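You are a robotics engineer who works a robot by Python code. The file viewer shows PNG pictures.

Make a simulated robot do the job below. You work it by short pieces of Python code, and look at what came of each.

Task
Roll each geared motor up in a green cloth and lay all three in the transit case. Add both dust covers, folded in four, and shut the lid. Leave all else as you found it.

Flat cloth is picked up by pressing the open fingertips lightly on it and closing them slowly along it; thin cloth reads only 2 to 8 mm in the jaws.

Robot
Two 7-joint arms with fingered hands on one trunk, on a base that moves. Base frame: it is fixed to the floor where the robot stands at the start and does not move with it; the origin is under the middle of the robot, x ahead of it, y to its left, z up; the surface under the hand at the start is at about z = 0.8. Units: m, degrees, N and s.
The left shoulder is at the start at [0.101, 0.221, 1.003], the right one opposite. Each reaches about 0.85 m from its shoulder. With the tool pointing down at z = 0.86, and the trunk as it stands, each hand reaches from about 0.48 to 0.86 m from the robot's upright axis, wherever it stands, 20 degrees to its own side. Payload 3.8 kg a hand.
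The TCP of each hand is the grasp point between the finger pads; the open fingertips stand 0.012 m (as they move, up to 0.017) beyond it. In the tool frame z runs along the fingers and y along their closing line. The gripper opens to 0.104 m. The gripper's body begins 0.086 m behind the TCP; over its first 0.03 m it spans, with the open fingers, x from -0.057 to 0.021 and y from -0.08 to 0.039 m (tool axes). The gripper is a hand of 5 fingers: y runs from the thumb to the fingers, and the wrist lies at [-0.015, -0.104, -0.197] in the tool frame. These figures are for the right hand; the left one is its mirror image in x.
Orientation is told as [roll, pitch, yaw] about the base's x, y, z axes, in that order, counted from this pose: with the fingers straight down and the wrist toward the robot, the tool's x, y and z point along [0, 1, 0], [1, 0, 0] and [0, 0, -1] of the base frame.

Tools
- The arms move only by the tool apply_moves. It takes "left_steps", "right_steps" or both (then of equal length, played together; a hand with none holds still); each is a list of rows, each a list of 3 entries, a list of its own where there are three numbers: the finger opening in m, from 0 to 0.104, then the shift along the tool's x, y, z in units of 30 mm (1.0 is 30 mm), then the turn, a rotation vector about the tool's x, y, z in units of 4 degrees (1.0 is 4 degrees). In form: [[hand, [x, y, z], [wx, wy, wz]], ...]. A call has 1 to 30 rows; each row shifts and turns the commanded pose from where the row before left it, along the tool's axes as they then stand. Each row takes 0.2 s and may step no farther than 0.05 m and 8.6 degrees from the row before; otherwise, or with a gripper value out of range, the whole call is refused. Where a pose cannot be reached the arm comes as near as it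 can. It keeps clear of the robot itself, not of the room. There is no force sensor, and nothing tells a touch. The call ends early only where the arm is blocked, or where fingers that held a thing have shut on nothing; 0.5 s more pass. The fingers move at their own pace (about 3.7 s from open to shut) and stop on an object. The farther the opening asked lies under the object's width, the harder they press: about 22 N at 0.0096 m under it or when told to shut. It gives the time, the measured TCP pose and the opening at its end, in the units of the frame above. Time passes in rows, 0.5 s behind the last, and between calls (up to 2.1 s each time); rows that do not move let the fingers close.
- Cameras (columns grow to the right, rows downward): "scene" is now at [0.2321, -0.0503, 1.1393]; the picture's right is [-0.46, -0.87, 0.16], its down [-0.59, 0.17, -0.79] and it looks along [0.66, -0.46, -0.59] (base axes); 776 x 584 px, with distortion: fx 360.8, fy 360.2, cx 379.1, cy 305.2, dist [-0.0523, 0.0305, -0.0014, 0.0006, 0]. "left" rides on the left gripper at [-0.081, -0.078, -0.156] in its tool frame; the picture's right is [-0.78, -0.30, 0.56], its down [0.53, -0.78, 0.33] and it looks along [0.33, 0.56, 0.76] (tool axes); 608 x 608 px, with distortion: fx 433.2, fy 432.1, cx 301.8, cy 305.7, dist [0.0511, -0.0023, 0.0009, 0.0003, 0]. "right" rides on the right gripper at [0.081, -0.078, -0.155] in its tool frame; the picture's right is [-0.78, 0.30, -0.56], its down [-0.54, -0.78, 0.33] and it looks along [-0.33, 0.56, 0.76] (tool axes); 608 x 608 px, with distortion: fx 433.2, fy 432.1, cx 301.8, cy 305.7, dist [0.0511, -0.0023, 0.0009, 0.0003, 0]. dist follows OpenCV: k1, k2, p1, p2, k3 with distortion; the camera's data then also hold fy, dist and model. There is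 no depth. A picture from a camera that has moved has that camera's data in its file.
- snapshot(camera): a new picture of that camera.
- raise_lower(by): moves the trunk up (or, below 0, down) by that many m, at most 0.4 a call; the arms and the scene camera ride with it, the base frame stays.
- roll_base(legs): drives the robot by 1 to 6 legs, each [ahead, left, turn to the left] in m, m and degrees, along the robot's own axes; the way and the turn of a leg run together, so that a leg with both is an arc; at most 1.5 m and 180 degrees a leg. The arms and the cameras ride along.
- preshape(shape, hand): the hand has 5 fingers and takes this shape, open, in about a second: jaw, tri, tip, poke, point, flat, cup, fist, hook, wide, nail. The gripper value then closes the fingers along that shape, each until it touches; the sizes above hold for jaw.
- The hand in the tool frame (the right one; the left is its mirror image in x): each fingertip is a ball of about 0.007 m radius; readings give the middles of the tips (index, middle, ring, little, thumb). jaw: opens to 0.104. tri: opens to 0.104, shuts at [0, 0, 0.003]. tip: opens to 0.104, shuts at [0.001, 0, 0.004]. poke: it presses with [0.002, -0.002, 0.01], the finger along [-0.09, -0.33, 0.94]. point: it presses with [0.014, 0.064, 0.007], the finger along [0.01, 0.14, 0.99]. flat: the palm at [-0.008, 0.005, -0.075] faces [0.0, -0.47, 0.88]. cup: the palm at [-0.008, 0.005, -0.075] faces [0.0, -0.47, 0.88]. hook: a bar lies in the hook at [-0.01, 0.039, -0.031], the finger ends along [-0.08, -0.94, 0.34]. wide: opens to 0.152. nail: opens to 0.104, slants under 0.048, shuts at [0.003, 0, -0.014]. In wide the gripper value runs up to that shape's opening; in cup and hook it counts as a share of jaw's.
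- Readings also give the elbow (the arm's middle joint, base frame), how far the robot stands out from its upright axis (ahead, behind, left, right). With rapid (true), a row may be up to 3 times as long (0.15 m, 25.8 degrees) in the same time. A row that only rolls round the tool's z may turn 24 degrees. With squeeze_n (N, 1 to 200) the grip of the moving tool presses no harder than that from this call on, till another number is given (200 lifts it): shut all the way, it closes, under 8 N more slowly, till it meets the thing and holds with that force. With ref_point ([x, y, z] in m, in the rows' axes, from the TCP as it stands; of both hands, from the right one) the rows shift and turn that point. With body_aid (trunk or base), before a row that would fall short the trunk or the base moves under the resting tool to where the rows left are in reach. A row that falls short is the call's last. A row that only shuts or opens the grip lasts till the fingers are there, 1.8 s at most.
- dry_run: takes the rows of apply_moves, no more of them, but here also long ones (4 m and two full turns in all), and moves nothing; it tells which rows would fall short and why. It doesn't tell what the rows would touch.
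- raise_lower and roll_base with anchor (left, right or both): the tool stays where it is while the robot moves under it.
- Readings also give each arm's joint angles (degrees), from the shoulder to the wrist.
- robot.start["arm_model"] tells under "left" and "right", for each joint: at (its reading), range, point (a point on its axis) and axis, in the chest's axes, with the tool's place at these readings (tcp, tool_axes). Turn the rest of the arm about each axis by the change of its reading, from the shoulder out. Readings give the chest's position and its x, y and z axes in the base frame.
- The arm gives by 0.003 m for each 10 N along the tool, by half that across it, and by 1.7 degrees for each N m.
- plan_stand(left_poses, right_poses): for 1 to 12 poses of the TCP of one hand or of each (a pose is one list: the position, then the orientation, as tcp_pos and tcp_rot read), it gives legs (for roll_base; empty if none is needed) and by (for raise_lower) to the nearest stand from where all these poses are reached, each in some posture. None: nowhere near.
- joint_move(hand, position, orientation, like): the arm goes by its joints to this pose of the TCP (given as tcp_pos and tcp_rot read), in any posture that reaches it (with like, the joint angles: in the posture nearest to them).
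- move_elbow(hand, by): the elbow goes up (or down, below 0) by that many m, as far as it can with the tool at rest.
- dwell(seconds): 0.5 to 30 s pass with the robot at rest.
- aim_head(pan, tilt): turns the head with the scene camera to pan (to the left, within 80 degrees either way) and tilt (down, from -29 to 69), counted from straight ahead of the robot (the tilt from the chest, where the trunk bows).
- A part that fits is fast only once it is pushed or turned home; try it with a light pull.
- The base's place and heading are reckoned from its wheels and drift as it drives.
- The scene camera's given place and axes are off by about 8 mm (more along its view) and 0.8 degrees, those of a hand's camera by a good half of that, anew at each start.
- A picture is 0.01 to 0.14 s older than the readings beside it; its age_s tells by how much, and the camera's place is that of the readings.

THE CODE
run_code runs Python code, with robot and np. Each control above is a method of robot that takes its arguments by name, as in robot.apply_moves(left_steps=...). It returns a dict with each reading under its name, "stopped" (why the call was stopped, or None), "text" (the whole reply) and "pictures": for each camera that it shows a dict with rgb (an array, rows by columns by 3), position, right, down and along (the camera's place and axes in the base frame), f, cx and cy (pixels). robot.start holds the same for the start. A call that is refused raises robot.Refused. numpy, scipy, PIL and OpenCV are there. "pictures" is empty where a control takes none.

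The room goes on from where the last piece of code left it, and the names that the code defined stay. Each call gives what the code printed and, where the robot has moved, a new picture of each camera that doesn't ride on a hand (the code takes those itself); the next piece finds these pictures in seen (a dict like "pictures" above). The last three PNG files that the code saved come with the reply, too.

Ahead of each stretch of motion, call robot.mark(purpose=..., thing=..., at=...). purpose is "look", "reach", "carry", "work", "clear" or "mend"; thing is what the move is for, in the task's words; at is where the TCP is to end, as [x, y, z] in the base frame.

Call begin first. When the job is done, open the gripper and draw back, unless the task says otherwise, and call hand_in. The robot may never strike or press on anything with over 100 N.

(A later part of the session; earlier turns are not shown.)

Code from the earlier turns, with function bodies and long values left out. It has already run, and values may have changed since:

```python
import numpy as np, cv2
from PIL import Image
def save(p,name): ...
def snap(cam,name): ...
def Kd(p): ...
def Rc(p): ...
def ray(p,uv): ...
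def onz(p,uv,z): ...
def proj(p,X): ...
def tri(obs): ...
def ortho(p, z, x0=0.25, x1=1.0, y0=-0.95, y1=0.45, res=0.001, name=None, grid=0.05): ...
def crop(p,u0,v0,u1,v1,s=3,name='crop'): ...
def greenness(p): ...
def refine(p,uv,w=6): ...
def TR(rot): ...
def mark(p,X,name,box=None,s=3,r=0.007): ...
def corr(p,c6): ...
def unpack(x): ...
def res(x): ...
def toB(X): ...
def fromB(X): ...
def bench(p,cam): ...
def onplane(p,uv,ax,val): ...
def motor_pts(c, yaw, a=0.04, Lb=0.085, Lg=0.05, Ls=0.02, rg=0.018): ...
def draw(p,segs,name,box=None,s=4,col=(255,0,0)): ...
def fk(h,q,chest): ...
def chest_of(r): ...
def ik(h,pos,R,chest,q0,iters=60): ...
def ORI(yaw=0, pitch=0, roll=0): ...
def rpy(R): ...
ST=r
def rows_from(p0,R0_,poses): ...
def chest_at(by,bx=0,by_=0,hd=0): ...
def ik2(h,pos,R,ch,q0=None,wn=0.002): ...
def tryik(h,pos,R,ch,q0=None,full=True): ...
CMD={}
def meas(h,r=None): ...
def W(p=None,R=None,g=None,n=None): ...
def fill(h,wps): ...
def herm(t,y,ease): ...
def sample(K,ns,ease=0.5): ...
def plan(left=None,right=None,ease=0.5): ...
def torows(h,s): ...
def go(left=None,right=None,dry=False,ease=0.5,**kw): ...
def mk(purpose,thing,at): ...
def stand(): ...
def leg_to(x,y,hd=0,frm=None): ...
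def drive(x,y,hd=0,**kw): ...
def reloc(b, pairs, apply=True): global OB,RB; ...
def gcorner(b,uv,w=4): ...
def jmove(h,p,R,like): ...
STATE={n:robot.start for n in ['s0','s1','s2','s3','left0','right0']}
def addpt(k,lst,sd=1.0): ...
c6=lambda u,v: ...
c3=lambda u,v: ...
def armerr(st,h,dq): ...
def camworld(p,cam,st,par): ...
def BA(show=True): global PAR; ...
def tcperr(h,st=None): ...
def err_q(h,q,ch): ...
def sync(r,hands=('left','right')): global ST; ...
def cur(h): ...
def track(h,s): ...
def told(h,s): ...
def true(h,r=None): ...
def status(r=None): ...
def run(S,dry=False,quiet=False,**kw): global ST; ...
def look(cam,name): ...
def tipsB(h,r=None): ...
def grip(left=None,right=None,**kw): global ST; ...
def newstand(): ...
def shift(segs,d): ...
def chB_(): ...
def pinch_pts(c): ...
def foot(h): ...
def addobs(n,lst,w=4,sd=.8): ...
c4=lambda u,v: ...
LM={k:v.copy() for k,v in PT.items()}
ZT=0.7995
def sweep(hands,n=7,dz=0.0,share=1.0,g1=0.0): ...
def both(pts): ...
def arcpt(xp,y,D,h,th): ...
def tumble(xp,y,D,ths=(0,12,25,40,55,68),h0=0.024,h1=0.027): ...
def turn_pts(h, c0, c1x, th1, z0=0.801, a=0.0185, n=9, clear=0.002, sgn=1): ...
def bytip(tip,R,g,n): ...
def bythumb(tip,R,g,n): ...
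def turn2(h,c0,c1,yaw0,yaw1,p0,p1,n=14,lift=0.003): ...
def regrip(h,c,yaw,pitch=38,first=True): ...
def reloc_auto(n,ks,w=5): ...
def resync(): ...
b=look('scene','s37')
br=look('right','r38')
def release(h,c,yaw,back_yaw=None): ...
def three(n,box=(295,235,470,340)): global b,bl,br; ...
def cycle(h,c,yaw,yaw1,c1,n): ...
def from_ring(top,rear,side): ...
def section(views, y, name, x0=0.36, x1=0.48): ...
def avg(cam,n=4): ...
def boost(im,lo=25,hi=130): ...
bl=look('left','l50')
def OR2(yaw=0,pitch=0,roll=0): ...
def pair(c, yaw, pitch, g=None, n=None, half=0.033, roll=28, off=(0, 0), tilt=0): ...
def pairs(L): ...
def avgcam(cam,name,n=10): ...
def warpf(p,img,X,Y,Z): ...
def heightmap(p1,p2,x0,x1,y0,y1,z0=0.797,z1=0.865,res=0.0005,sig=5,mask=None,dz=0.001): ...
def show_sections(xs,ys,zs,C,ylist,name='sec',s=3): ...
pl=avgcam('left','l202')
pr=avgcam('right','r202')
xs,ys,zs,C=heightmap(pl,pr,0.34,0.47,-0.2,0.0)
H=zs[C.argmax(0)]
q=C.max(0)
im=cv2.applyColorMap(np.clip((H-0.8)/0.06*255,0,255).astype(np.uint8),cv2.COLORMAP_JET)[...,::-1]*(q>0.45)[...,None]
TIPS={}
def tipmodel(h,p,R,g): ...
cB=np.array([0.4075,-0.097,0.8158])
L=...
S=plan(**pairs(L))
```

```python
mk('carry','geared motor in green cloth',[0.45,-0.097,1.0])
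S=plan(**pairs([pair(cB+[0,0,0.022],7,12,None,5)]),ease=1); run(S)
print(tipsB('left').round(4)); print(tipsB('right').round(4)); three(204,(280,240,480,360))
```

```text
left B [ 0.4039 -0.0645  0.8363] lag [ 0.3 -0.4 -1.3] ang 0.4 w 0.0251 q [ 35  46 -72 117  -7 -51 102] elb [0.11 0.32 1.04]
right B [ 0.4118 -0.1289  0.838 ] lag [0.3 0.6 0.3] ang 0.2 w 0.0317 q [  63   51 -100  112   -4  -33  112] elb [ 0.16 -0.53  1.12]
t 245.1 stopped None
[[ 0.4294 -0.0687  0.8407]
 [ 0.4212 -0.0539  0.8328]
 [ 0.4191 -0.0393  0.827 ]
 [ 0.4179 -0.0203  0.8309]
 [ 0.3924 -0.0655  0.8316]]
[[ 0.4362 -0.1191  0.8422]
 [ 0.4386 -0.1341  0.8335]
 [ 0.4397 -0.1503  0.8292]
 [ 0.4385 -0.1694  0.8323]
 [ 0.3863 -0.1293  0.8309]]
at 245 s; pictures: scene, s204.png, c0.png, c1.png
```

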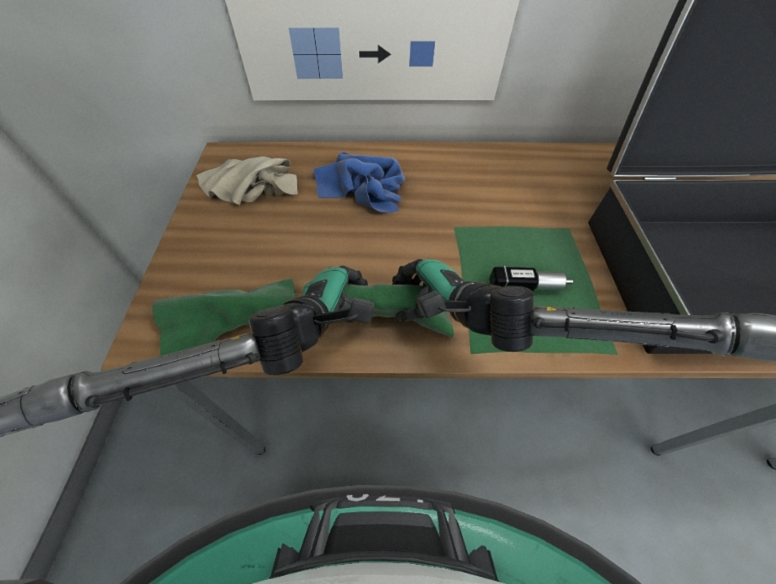

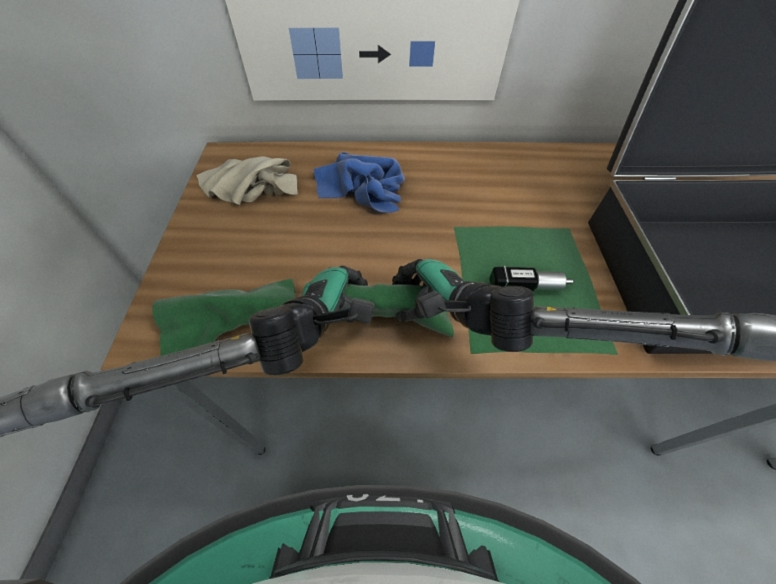

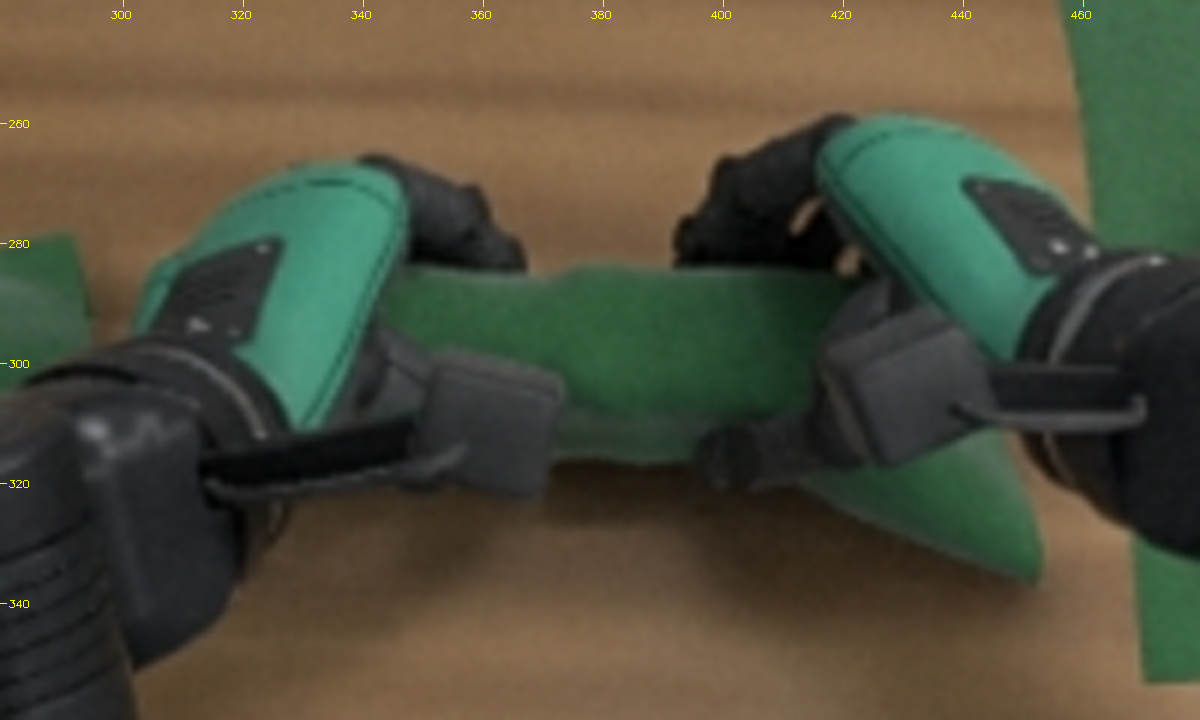

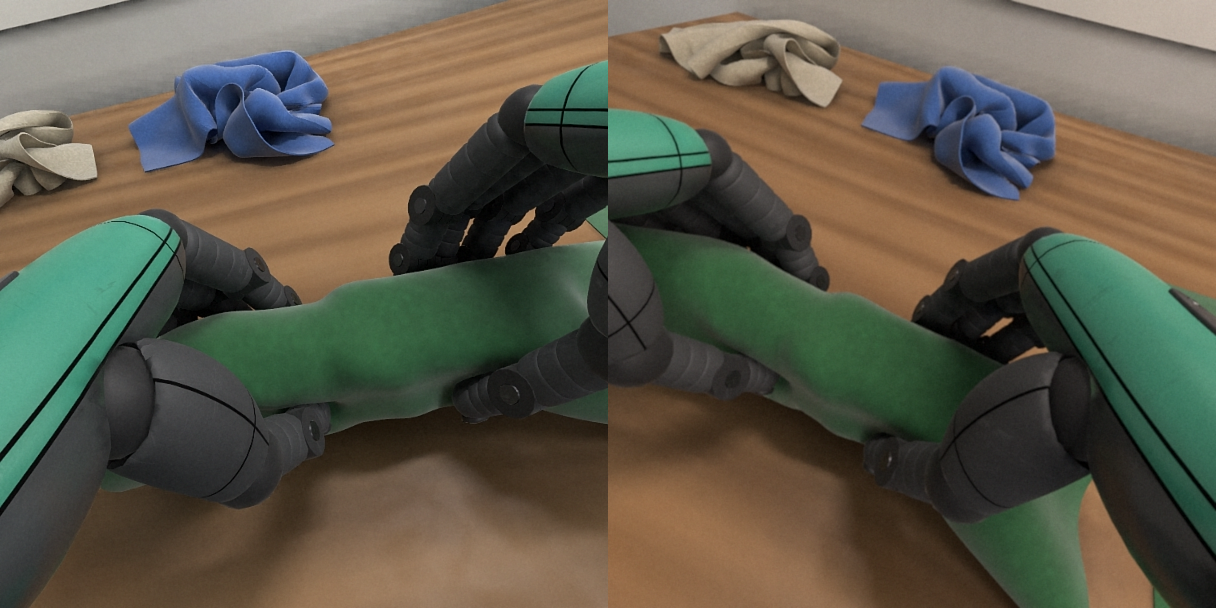

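```python
old=(bl,br)
pl=avgcam('left','l205',6); pr=avgcam('right','r205',6)
xs,ys,zs,C=heightmap(pl,pr,0.34,0.47,-0.2,0.0,z0=0.81,z1=0.89)
show_sections(xs,ys,zs,C,[-0.04,-0.055,-0.07,-0.085,-0.10,-0.115,-0.13,-0.145,-0.16])
d=np.hstack([np.abs(pl['f32']-old[0]['rgb']),np.abs(pr['f32']-old[1]['rgb'])]); Image.fromarray(np.clip(d*5,0,255).astype(np.uint8)).save('c1.png')
r=robot.snapshot(camera='scene'); print(r.get('time_s'),r.get('left_width'),r.get('right_width'))
```

```text
None None None
at 245 s; pictures: r205.png, sec.png, c1.png
```

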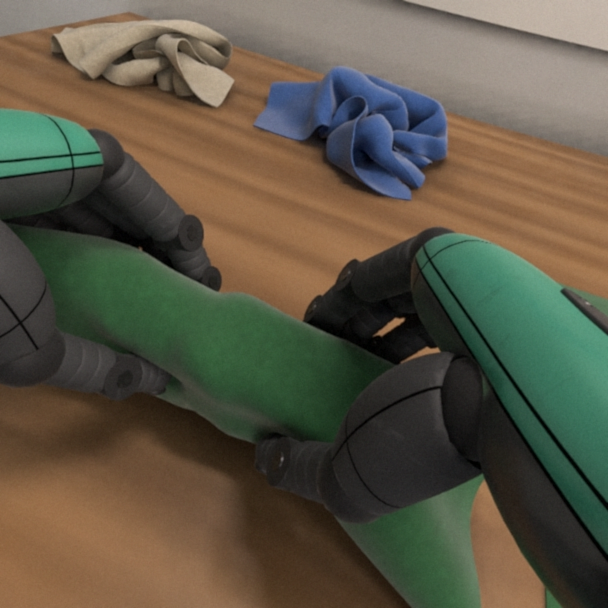

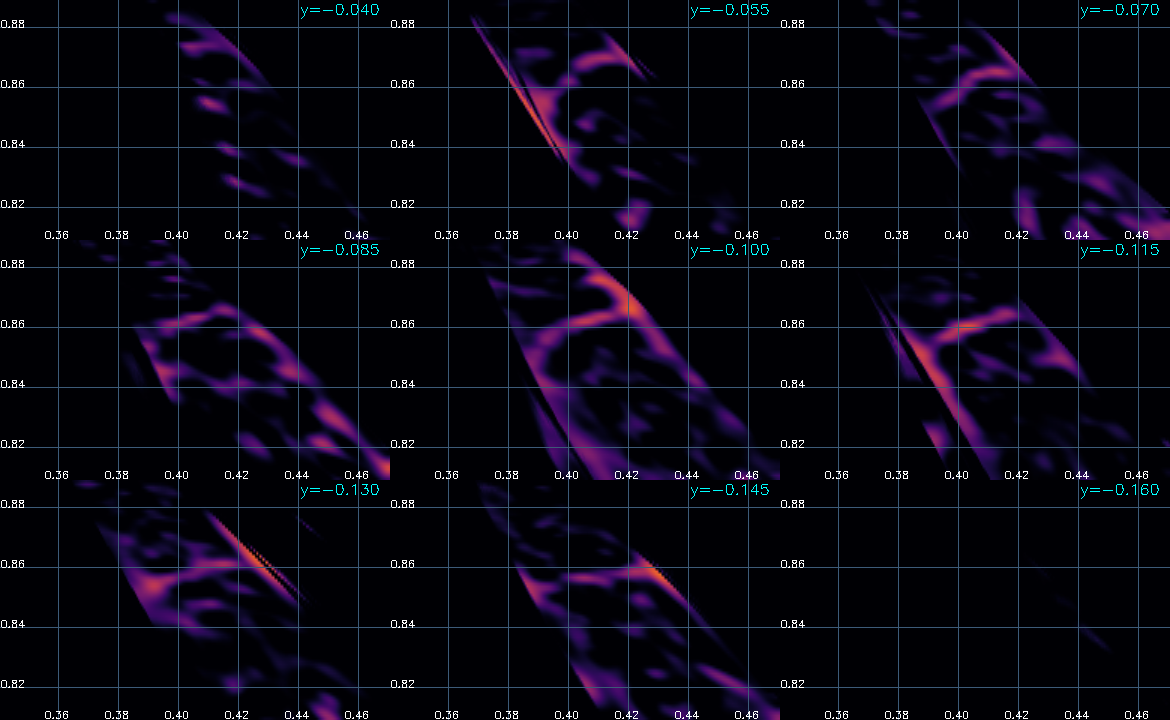

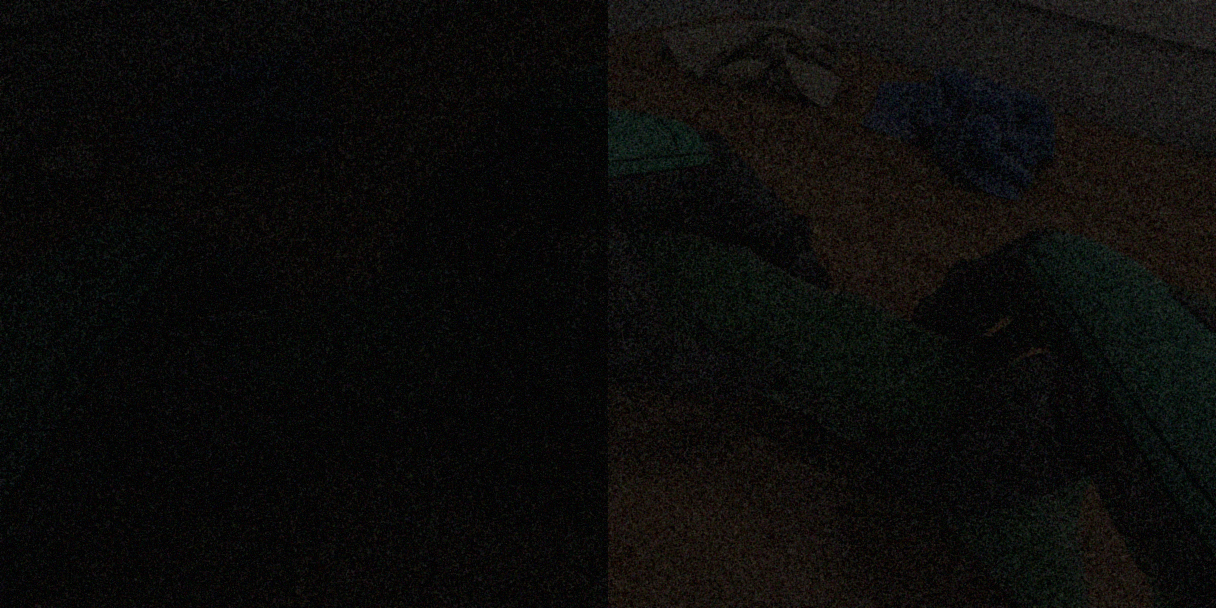

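```python
S=plan(**pairs([pair([0.425,-0.097,0.90],5,12,None,5),pair([0.48,-0.095,0.985],0,12,None,7)])); assert run(S,dry=True); run(S)
print(tipsB('left').round(4)); print(tipsB('right').round(4)); three(206,(280,160,480,300))
```

```text
12 rows: every row is in reach
left B [ 0.4797 -0.0617  0.984 ] lag [-0.3  0.2 -0.9] ang 0.3 w 0.0195 q [ 56  48 -66 117  29 -52  81] elb [0.17 0.33 1.11]
right B [ 0.48   -0.1275  0.9855] lag [0.  0.3 0.7] ang 0.1 w 0.0294 q [ 86  50 -99 116  28 -43 101] elb [ 0.19 -0.52  1.19]
t 248.9 stopped None
[[ 0.5033 -0.0697  0.9877]
 [ 0.4936 -0.0529  0.9796]
 [ 0.4957 -0.0382  0.9736]
 [ 0.4958 -0.0191  0.9786]
 [ 0.4685 -0.0623  0.9802]]
[[ 0.5054 -0.12    0.9907]
 [ 0.5053 -0.1352  0.9818]
 [ 0.5029 -0.1509  0.9761]
 [ 0.5    -0.1707  0.9799]
 [ 0.4544 -0.1235  0.9772]]
at 249 s; pictures: scene, s206.png, c0.png, c1.png
```

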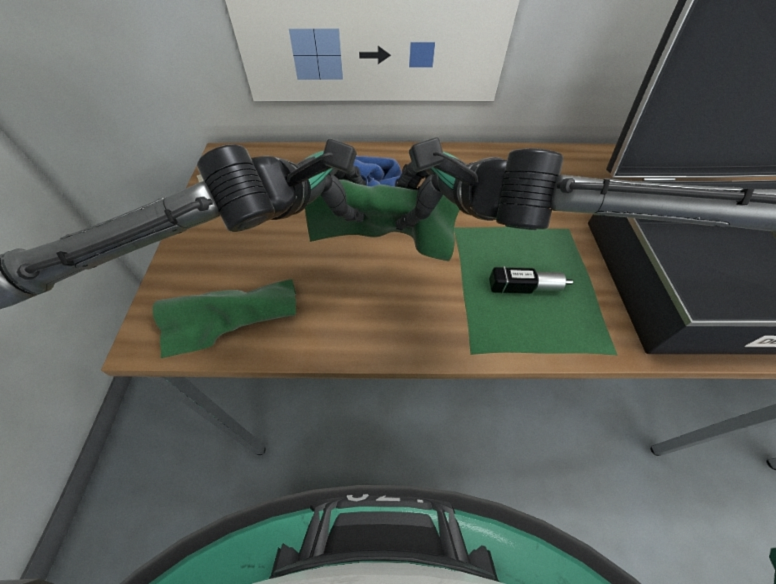

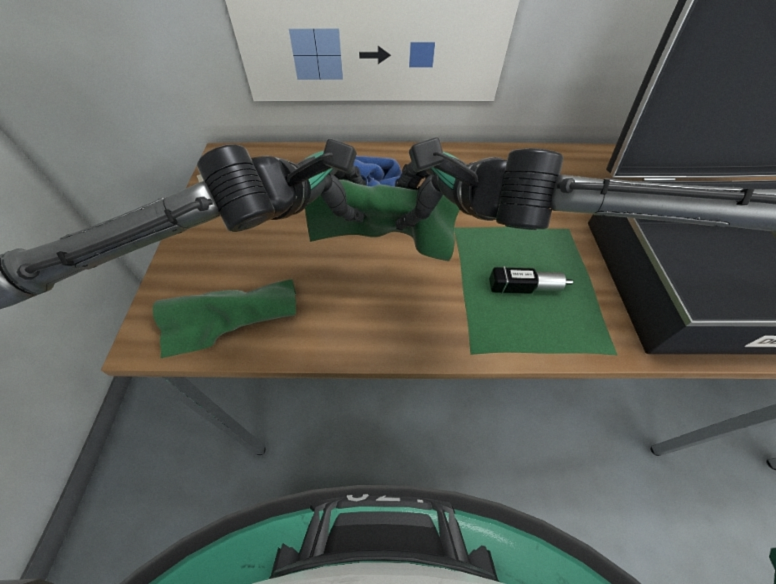

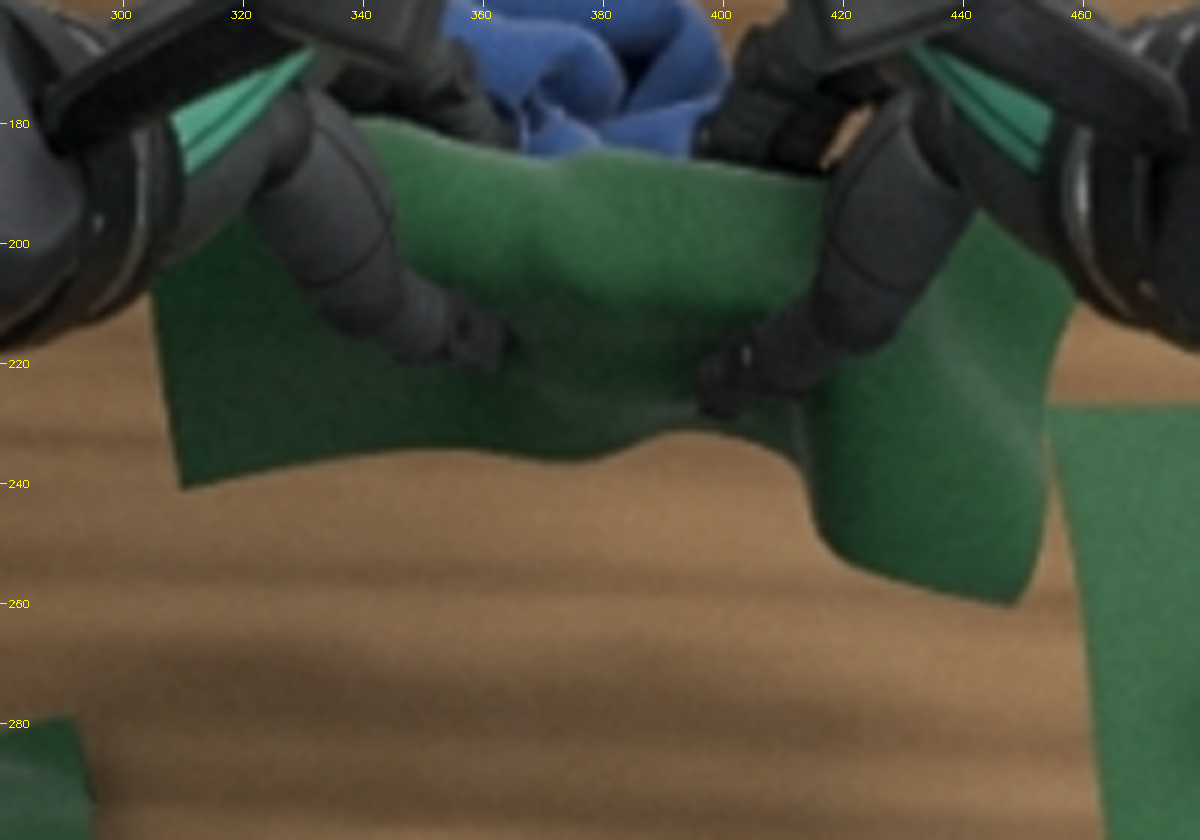

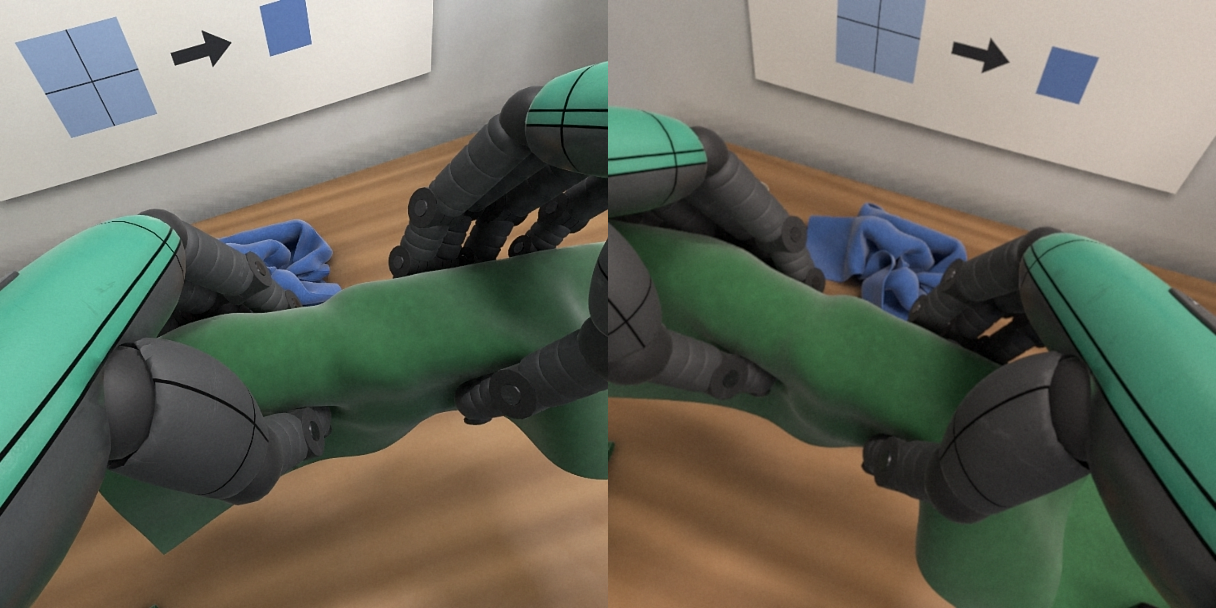

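```python
print(tri([(b,np.array([309.5,241])),(bl,np.array([165,554.]))]))
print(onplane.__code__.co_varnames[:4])
for x in (0.42,0.45,0.48):
    v=ray(b,np.array([449,260.]))[0]; t=(x-b['position'][0])/v[0]; P=b['position']+t*v; print(P.round(3),proj(br,P).round())
```

```text
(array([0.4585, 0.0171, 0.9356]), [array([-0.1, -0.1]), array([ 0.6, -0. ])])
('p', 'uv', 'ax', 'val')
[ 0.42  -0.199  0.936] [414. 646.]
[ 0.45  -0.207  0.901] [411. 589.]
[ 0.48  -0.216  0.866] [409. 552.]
at 249 s; pictures: none, as the robot has not moved
```

```python
mk('carry','geared motor in green cloth',[0.58,-0.715,0.825])
S=plan(**pairs([pair([0.55,-0.092,1.003],0,12,None,5)])); assert run(S,dry=True); run(S,quiet=True)
CMDrel={h:(CMD[h][0]-meas(h,ST)[0]) for h in CMD}
r=drive(-0.025,-0.712,0); status(); three(207,(280,120,480,260))
```

```text
5 rows: every row is in reach
stand (array([-0.02238769, -0.71014697]), np.float64(-0.5465819210374132)) None 271.9
left B [ 0.5633 -0.6728  1.0019] lag [0. 0. 0.] ang 0.0 w 0.0195 q [ 64  42 -66 102  38 -48  72] elb [ 0.21 -0.31  1.12]
right B [ 0.5641 -0.7387  1.0035] lag [0. 0. 0.] ang 0.0 w 0.029 q [  90   42 -100  100   39  -36   92] elb [ 0.23 -1.11  1.21]
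t 271.9 stopped None
at 273 s; pictures: scene, s207.png, c0.png, c1.png
```

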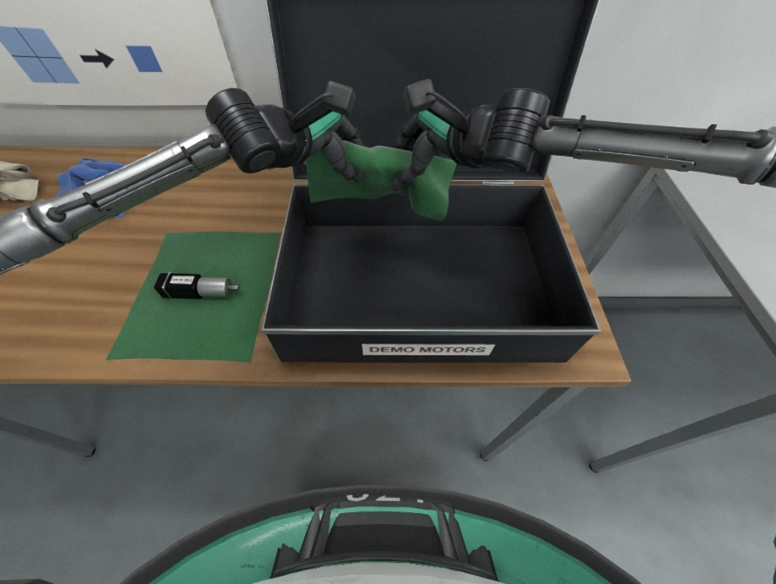

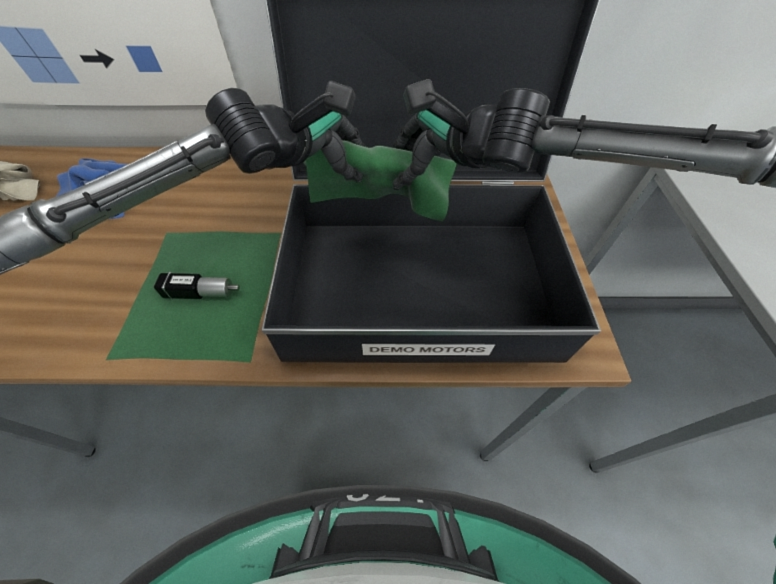

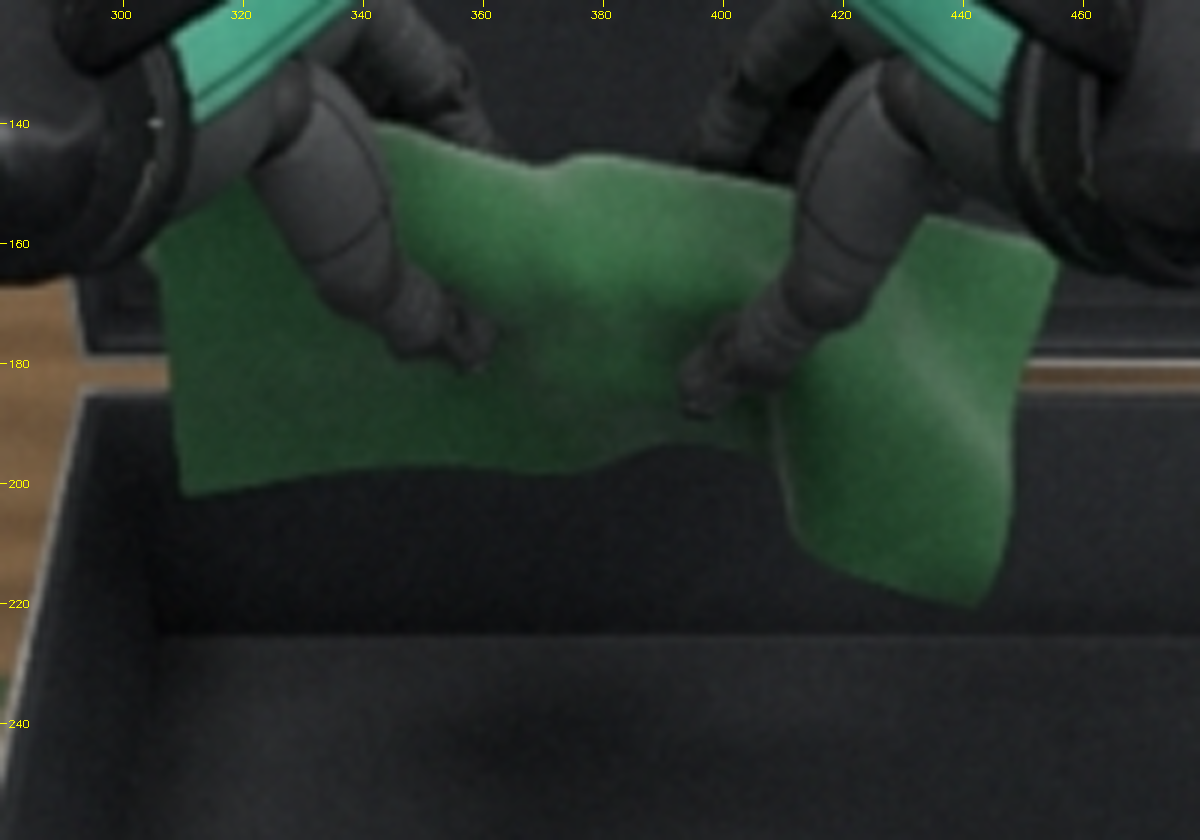

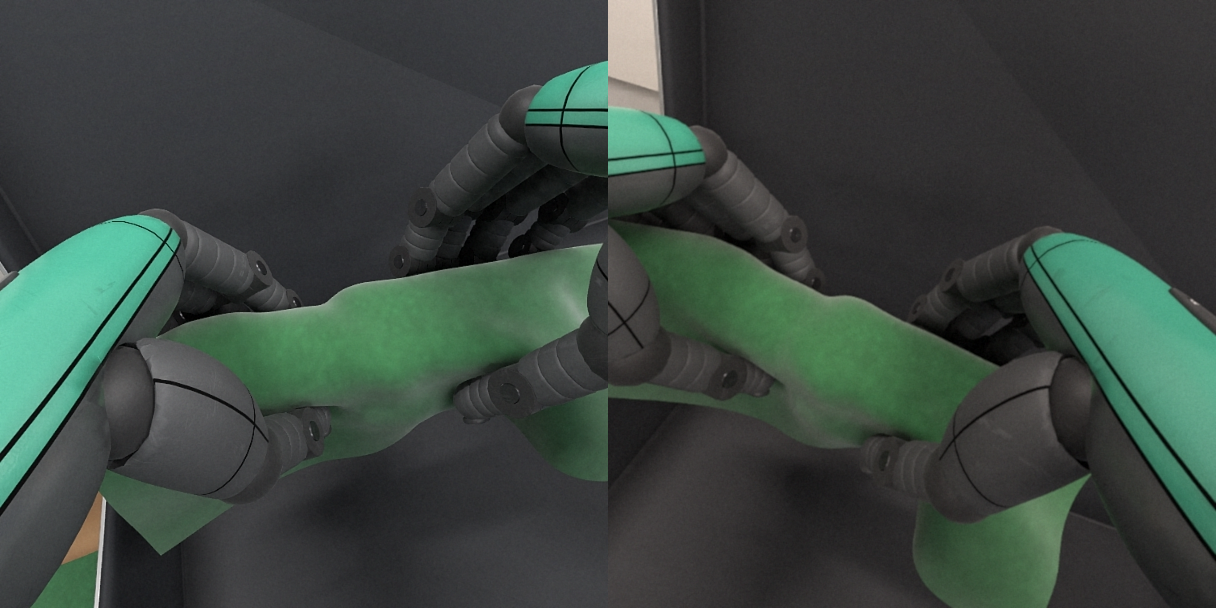

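```python
for k in ('Cfl','Cfr','Cnl','Cnr'): print(k,LM[k],proj(b,LM[k]).round(1))
pb=avgcam('scene','s208',6)
im=np.clip((pb['f32']/255)**0.6*255*1.15,0,255).astype(np.uint8); q=dict(pb); q['rgb']=im
crop(q,240,160,440,380,5,'c0'); crop(q,440,160,640,380,5,'c1')
```

```text
Cfl [ 0.63029773 -0.25006307  0.80034925] [168.8 231.9]
Cfr [ 0.62953481 -0.50167368  0.80034925] [283.8 231.8]
Cnl [ 0.33010825 -0.24730666  0.80034925] [109.5 358.3]
Cnr [ 0.3287679  -0.49778581  0.80034925] [254.2 360.7]
at 273 s; pictures: s208.png, c0.png, c1.png
```

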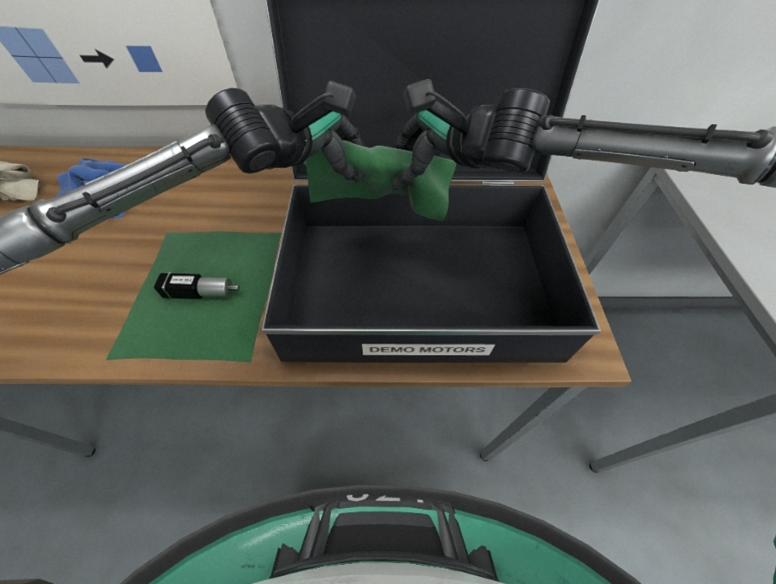

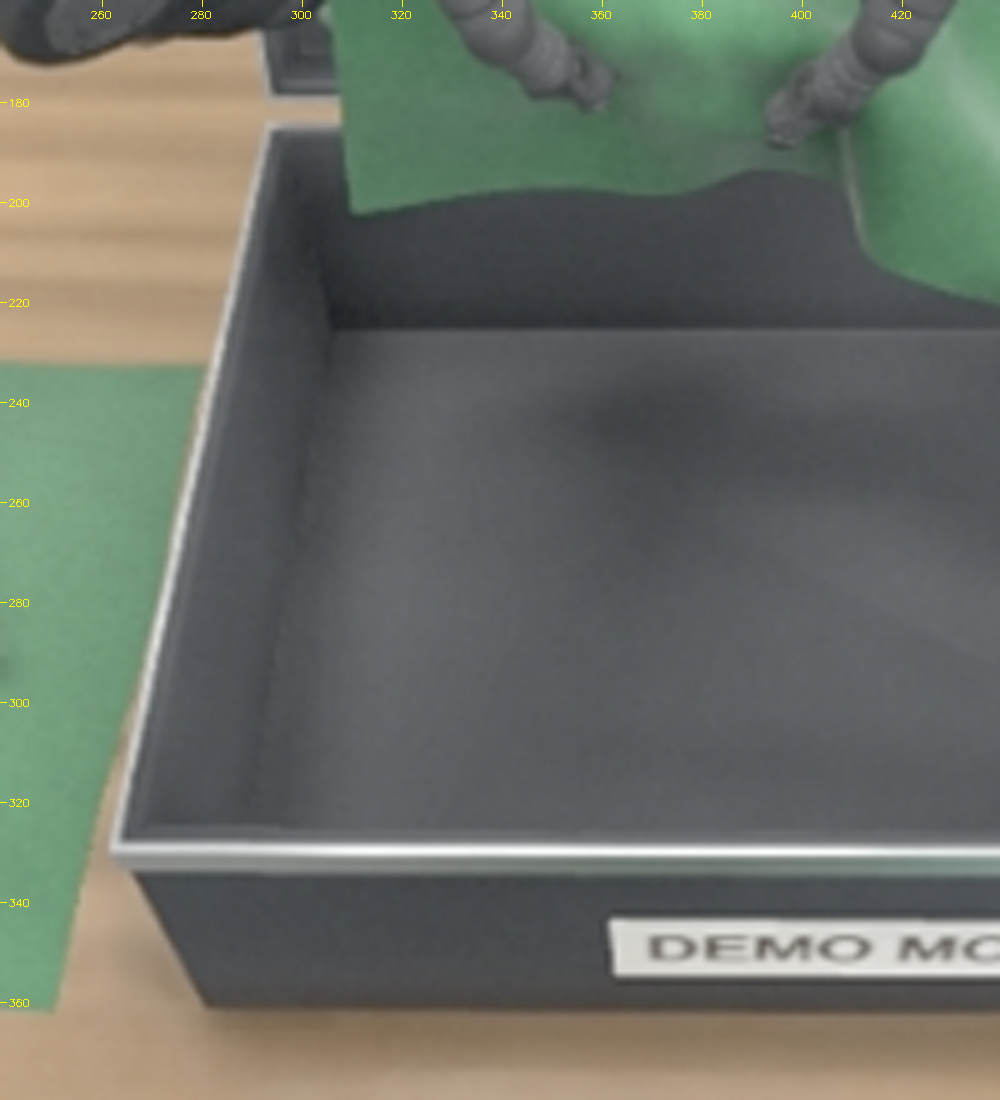

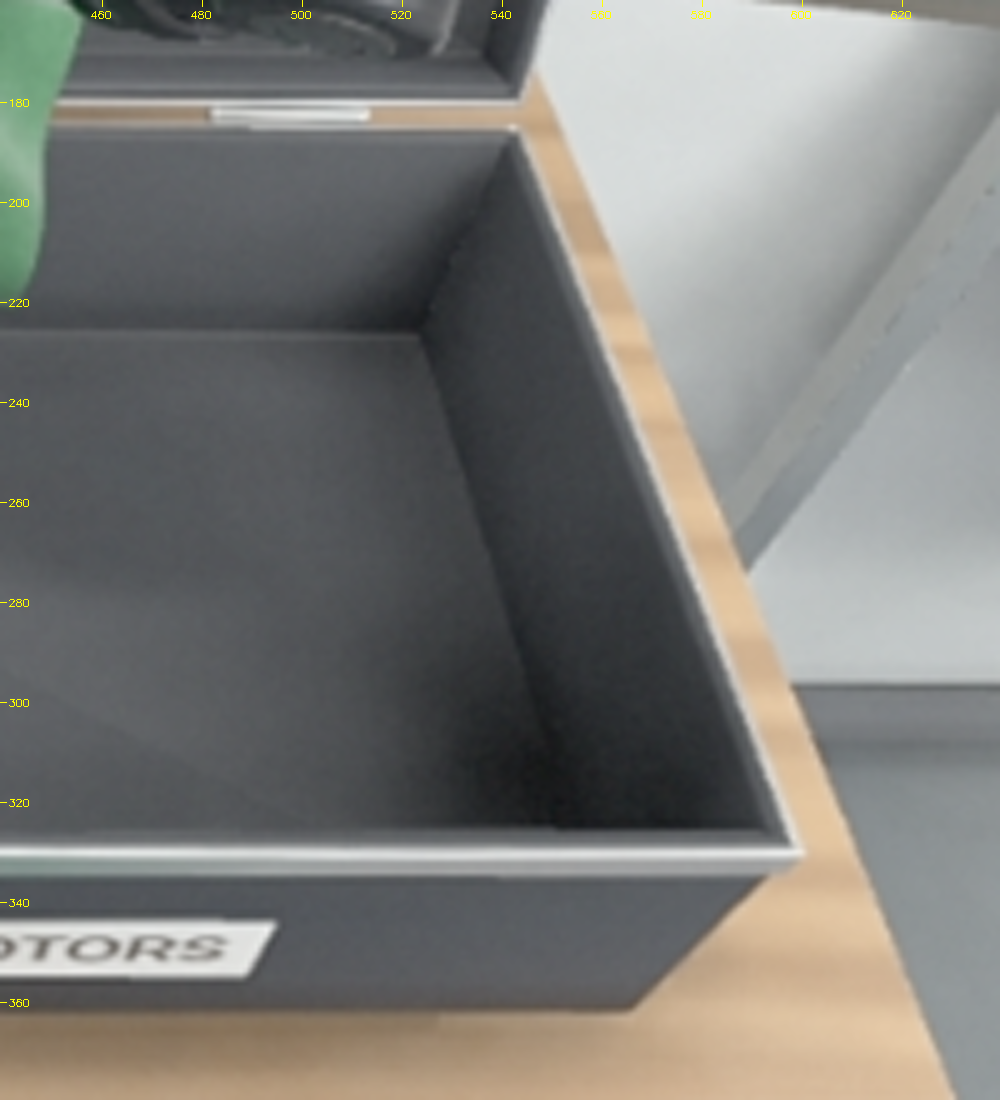

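```python
b=look('scene','s209'); reloc_auto('s209',['Cfl','Cnl','Cnr','pbr'],w=6); b=look('scene','s209')
print('outer bottom',onz(b,np.array([[281,361.],[566,361.7]]),ZT).round(4))
for z in (0.904,0.907,0.91):
    print(z,'rim outer',onz(b,np.array([[261.8,330],[600.3,330.5],[293,184.5],[543.5,184.8]]),z)[:,:2].round(4).tolist())
print('rim inner',onz(b,np.array([[267.5,324.5],[592,325.3],[296.5,187],[541,187]]),0.906)[:,:2].round(4).tolist())
for z in (0.803,0.806,0.81,0.815): print(z,'floor',onz(b,np.array([[305.8,225.2],[524.5,225.8]]),z)[:,:2].round(4).tolist())
status()
```

```text
['Cfl', 'Cnl', 'Cnr']
reloc mm [ 2.5 -7.1] deg 0.16 res [-0.  -0.3 -0.2  0.   0.2  0.1]
outer bottom [[ 0.3311 -0.5492  0.7995]
 [ 0.3325 -1.0271  0.7995]]
0.904 rim outer [[0.331, -0.5456], [0.3331, -1.0319], [0.655, -0.5442], [0.6585, -1.03]]
0.907 rim outer [[0.3293, -0.5468], [0.3314, -1.0297], [0.6511, -0.5453], [0.6545, -1.0278]]
0.91 rim outer [[0.3276, -0.5479], [0.3297, -1.0276], [0.6472, -0.5465], [0.6506, -1.0257]]
rim inner [[0.3391, -0.553], [0.3406, -1.0211], [0.6448, -0.5528], [0.6491, -1.022]]
0.803 floor [[0.6486, -0.5529], [0.6507, -1.0243]]
0.806 floor [[0.6455, -0.5538], [0.6475, -1.0227]]
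0.81 floor [[0.6413, -0.555], [0.6433, -1.0204]]
0.815 floor [[0.6361, -0.5565], [0.6381, -1.0176]]
left B [ 0.5656 -0.6785  1.0019] lag [0. 0. 0.] ang 0.0 w 0.0195 q [ 64  42 -66 102  38 -48  72] elb [ 0.22 -0.32  1.12]
right B [ 0.5666 -0.7444  1.0035] lag [0. 0. 0.] ang 0.0 w 0.029 q [  90   42 -100  100   39  -36   92] elb [ 0.24 -1.11  1.21]
t 271.9 stopped None
at 273 s; pictures: s209.png
```

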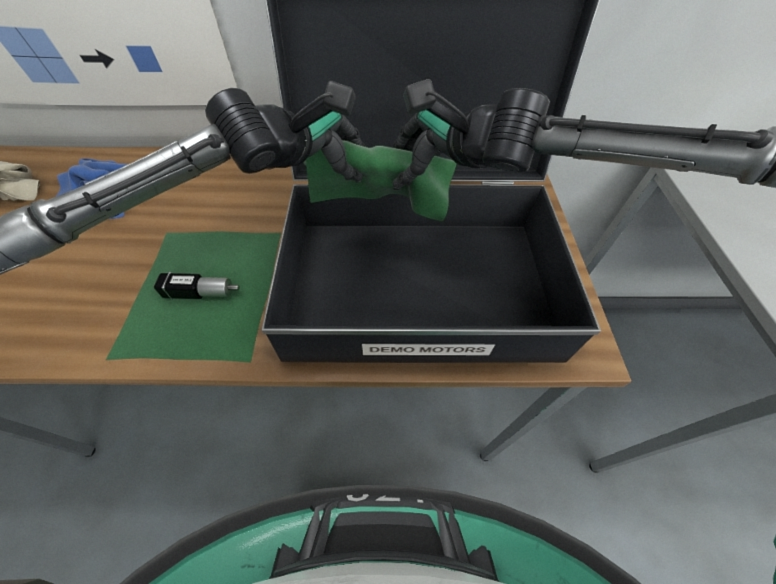

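```python
ZF=0.8062; YC=-0.722
LM['Knl']=np.array([0.3311,-0.5492,ZT]); LM['Knr']=np.array([0.3325,-1.0271,ZT])
mk('carry','geared motor in green cloth',[0.562,YC,0.824])
S=plan(**pairs([pair([0.588,YC,0.935],0,12,None,4),pair([0.595,YC,0.876],0,12,None,4),pair([0.584,YC,0.851],0,12,None,3),pair([0.57,YC,0.833],0,11,None,3),pair([0.562,YC,0.8245],0,10,None,3)]))
assert run(S,dry=True); run(S)
print(tipsB('left').round(4)); print(tipsB('right').round(4)); three(210,(280,180,480,320))
```

```text
17 rows: every row is in reach
left B [ 0.5641 -0.6867  0.8273] lag [2.  2.4 2.9] ang 0.7 w 0.0155 q [ 48  33 -69  83  22 -31  74] elb [ 0.2  -0.36  1.05]
right B [ 0.5653 -0.754   0.8329] lag [3.3 0.9 8.6] ang 0.9 w 0.0297 q [ 67  36 -96  83  15 -24 101] elb [ 0.23 -1.09  1.11]
t 276.5 stopped None
[[ 0.5861 -0.6947  0.8297]
 [ 0.5796 -0.6799  0.822 ]
 [ 0.5793 -0.6631  0.8176]
 [ 0.5769 -0.6434  0.8207]
 [ 0.5478 -0.6879  0.8201]]
[[ 0.5915 -0.7469  0.837 ]
 [ 0.5911 -0.7612  0.8283]
 [ 0.5912 -0.7767  0.8241]
 [ 0.5866 -0.7975  0.8271]
 [ 0.5392 -0.7509  0.8266]]
at 277 s; pictures: scene, s210.png, c0.png, c1.png
```

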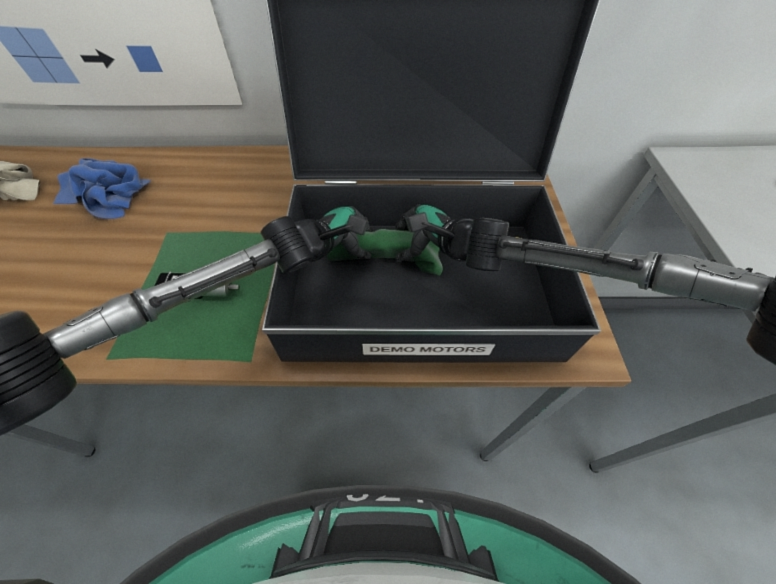

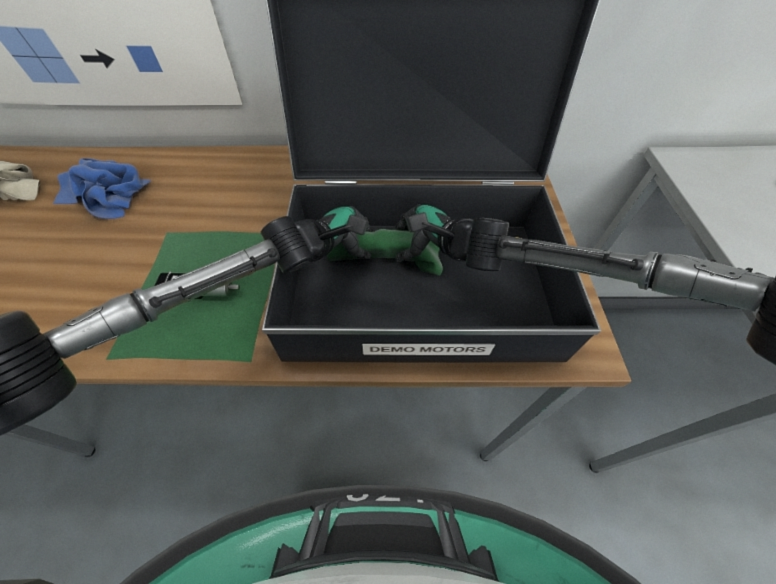

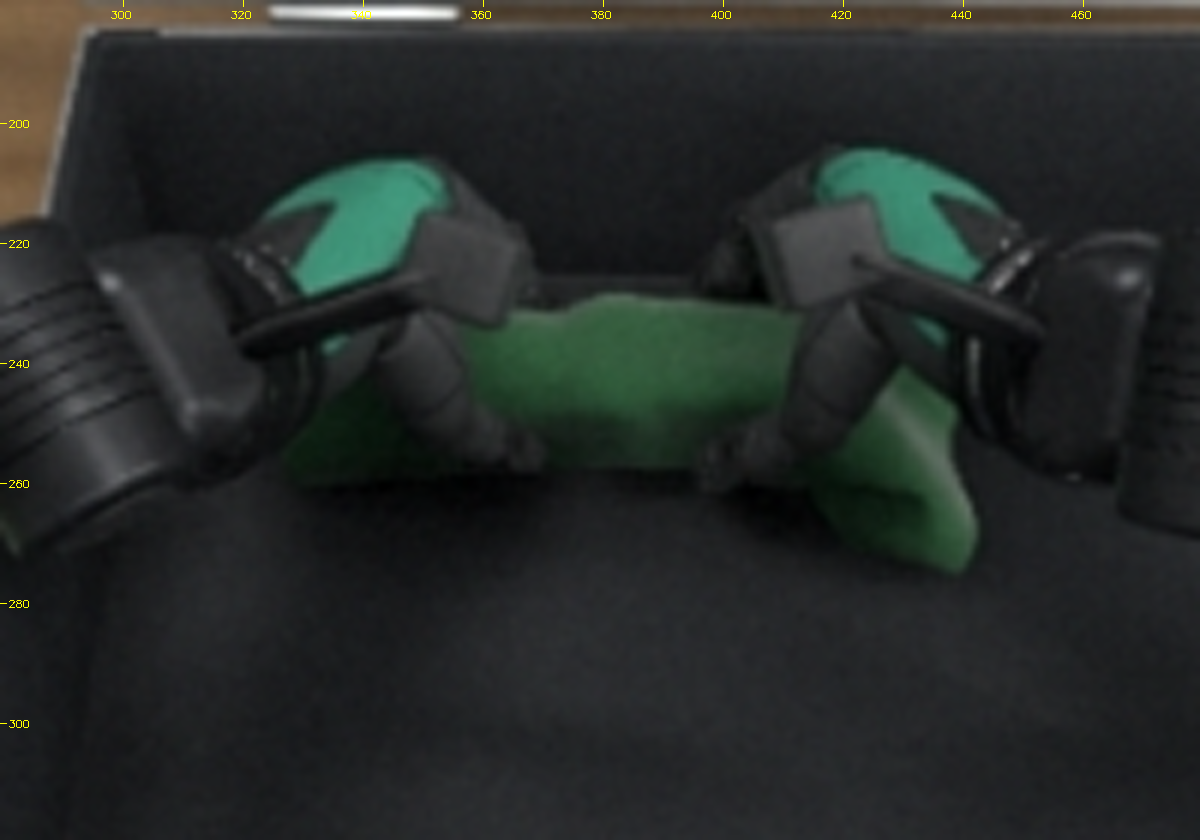

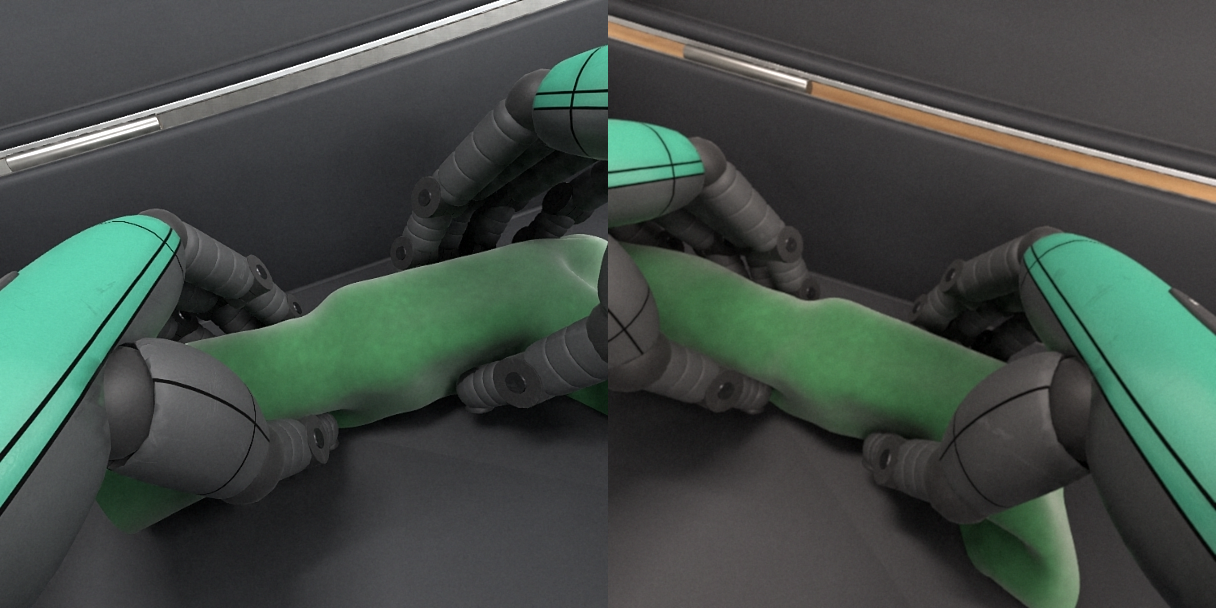

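```python
mk('clear','geared motor in green cloth',[0.50,YC,0.98])
def dz(pr,dl,dr):
    l,r=pr; l=dict(l); r=dict(r); l['p']=l['p']+[0,0,dl]; r['p']=r['p']+[0,0,dr]; return l,r
S=plan(**pairs([dz(pair([0.564,YC,0.827],0,10,(0.024,0.032),2),0,0.004),dz(pair([0.564,YC,0.8275],0,10,(0.044,0.05),4),0,0.003),dz(pair([0.564,YC,0.831],0,9,(0.06,0.062),3),0,0.002),pair([0.563,YC,0.868],0,6,0.066,4,half=0.036),pair([0.53,YC,0.955],0,2,0.06,5,half=0.05)]))
assert run(S,dry=True); run(S); three(211,(280,180,480,320))
```

```text
18 rows: every row is in reach
left B [ 0.5305 -0.6715  0.9565] lag [0.4 0.4 1.6] ang 0.2 w 0.0607 q [ 61  44 -68 102  46 -51  70] elb [ 0.21 -0.31  1.12]
right B [ 0.5293 -0.7715  0.9553] lag [-0.6  0.4  0.5] ang 0.2 w 0.0607 q [  90   47 -104  102   50  -35   87] elb [ 0.22 -1.13  1.21]
t 282.0 stopped None
at 282 s; pictures: scene, s211.png, c0.png, c1.png
```

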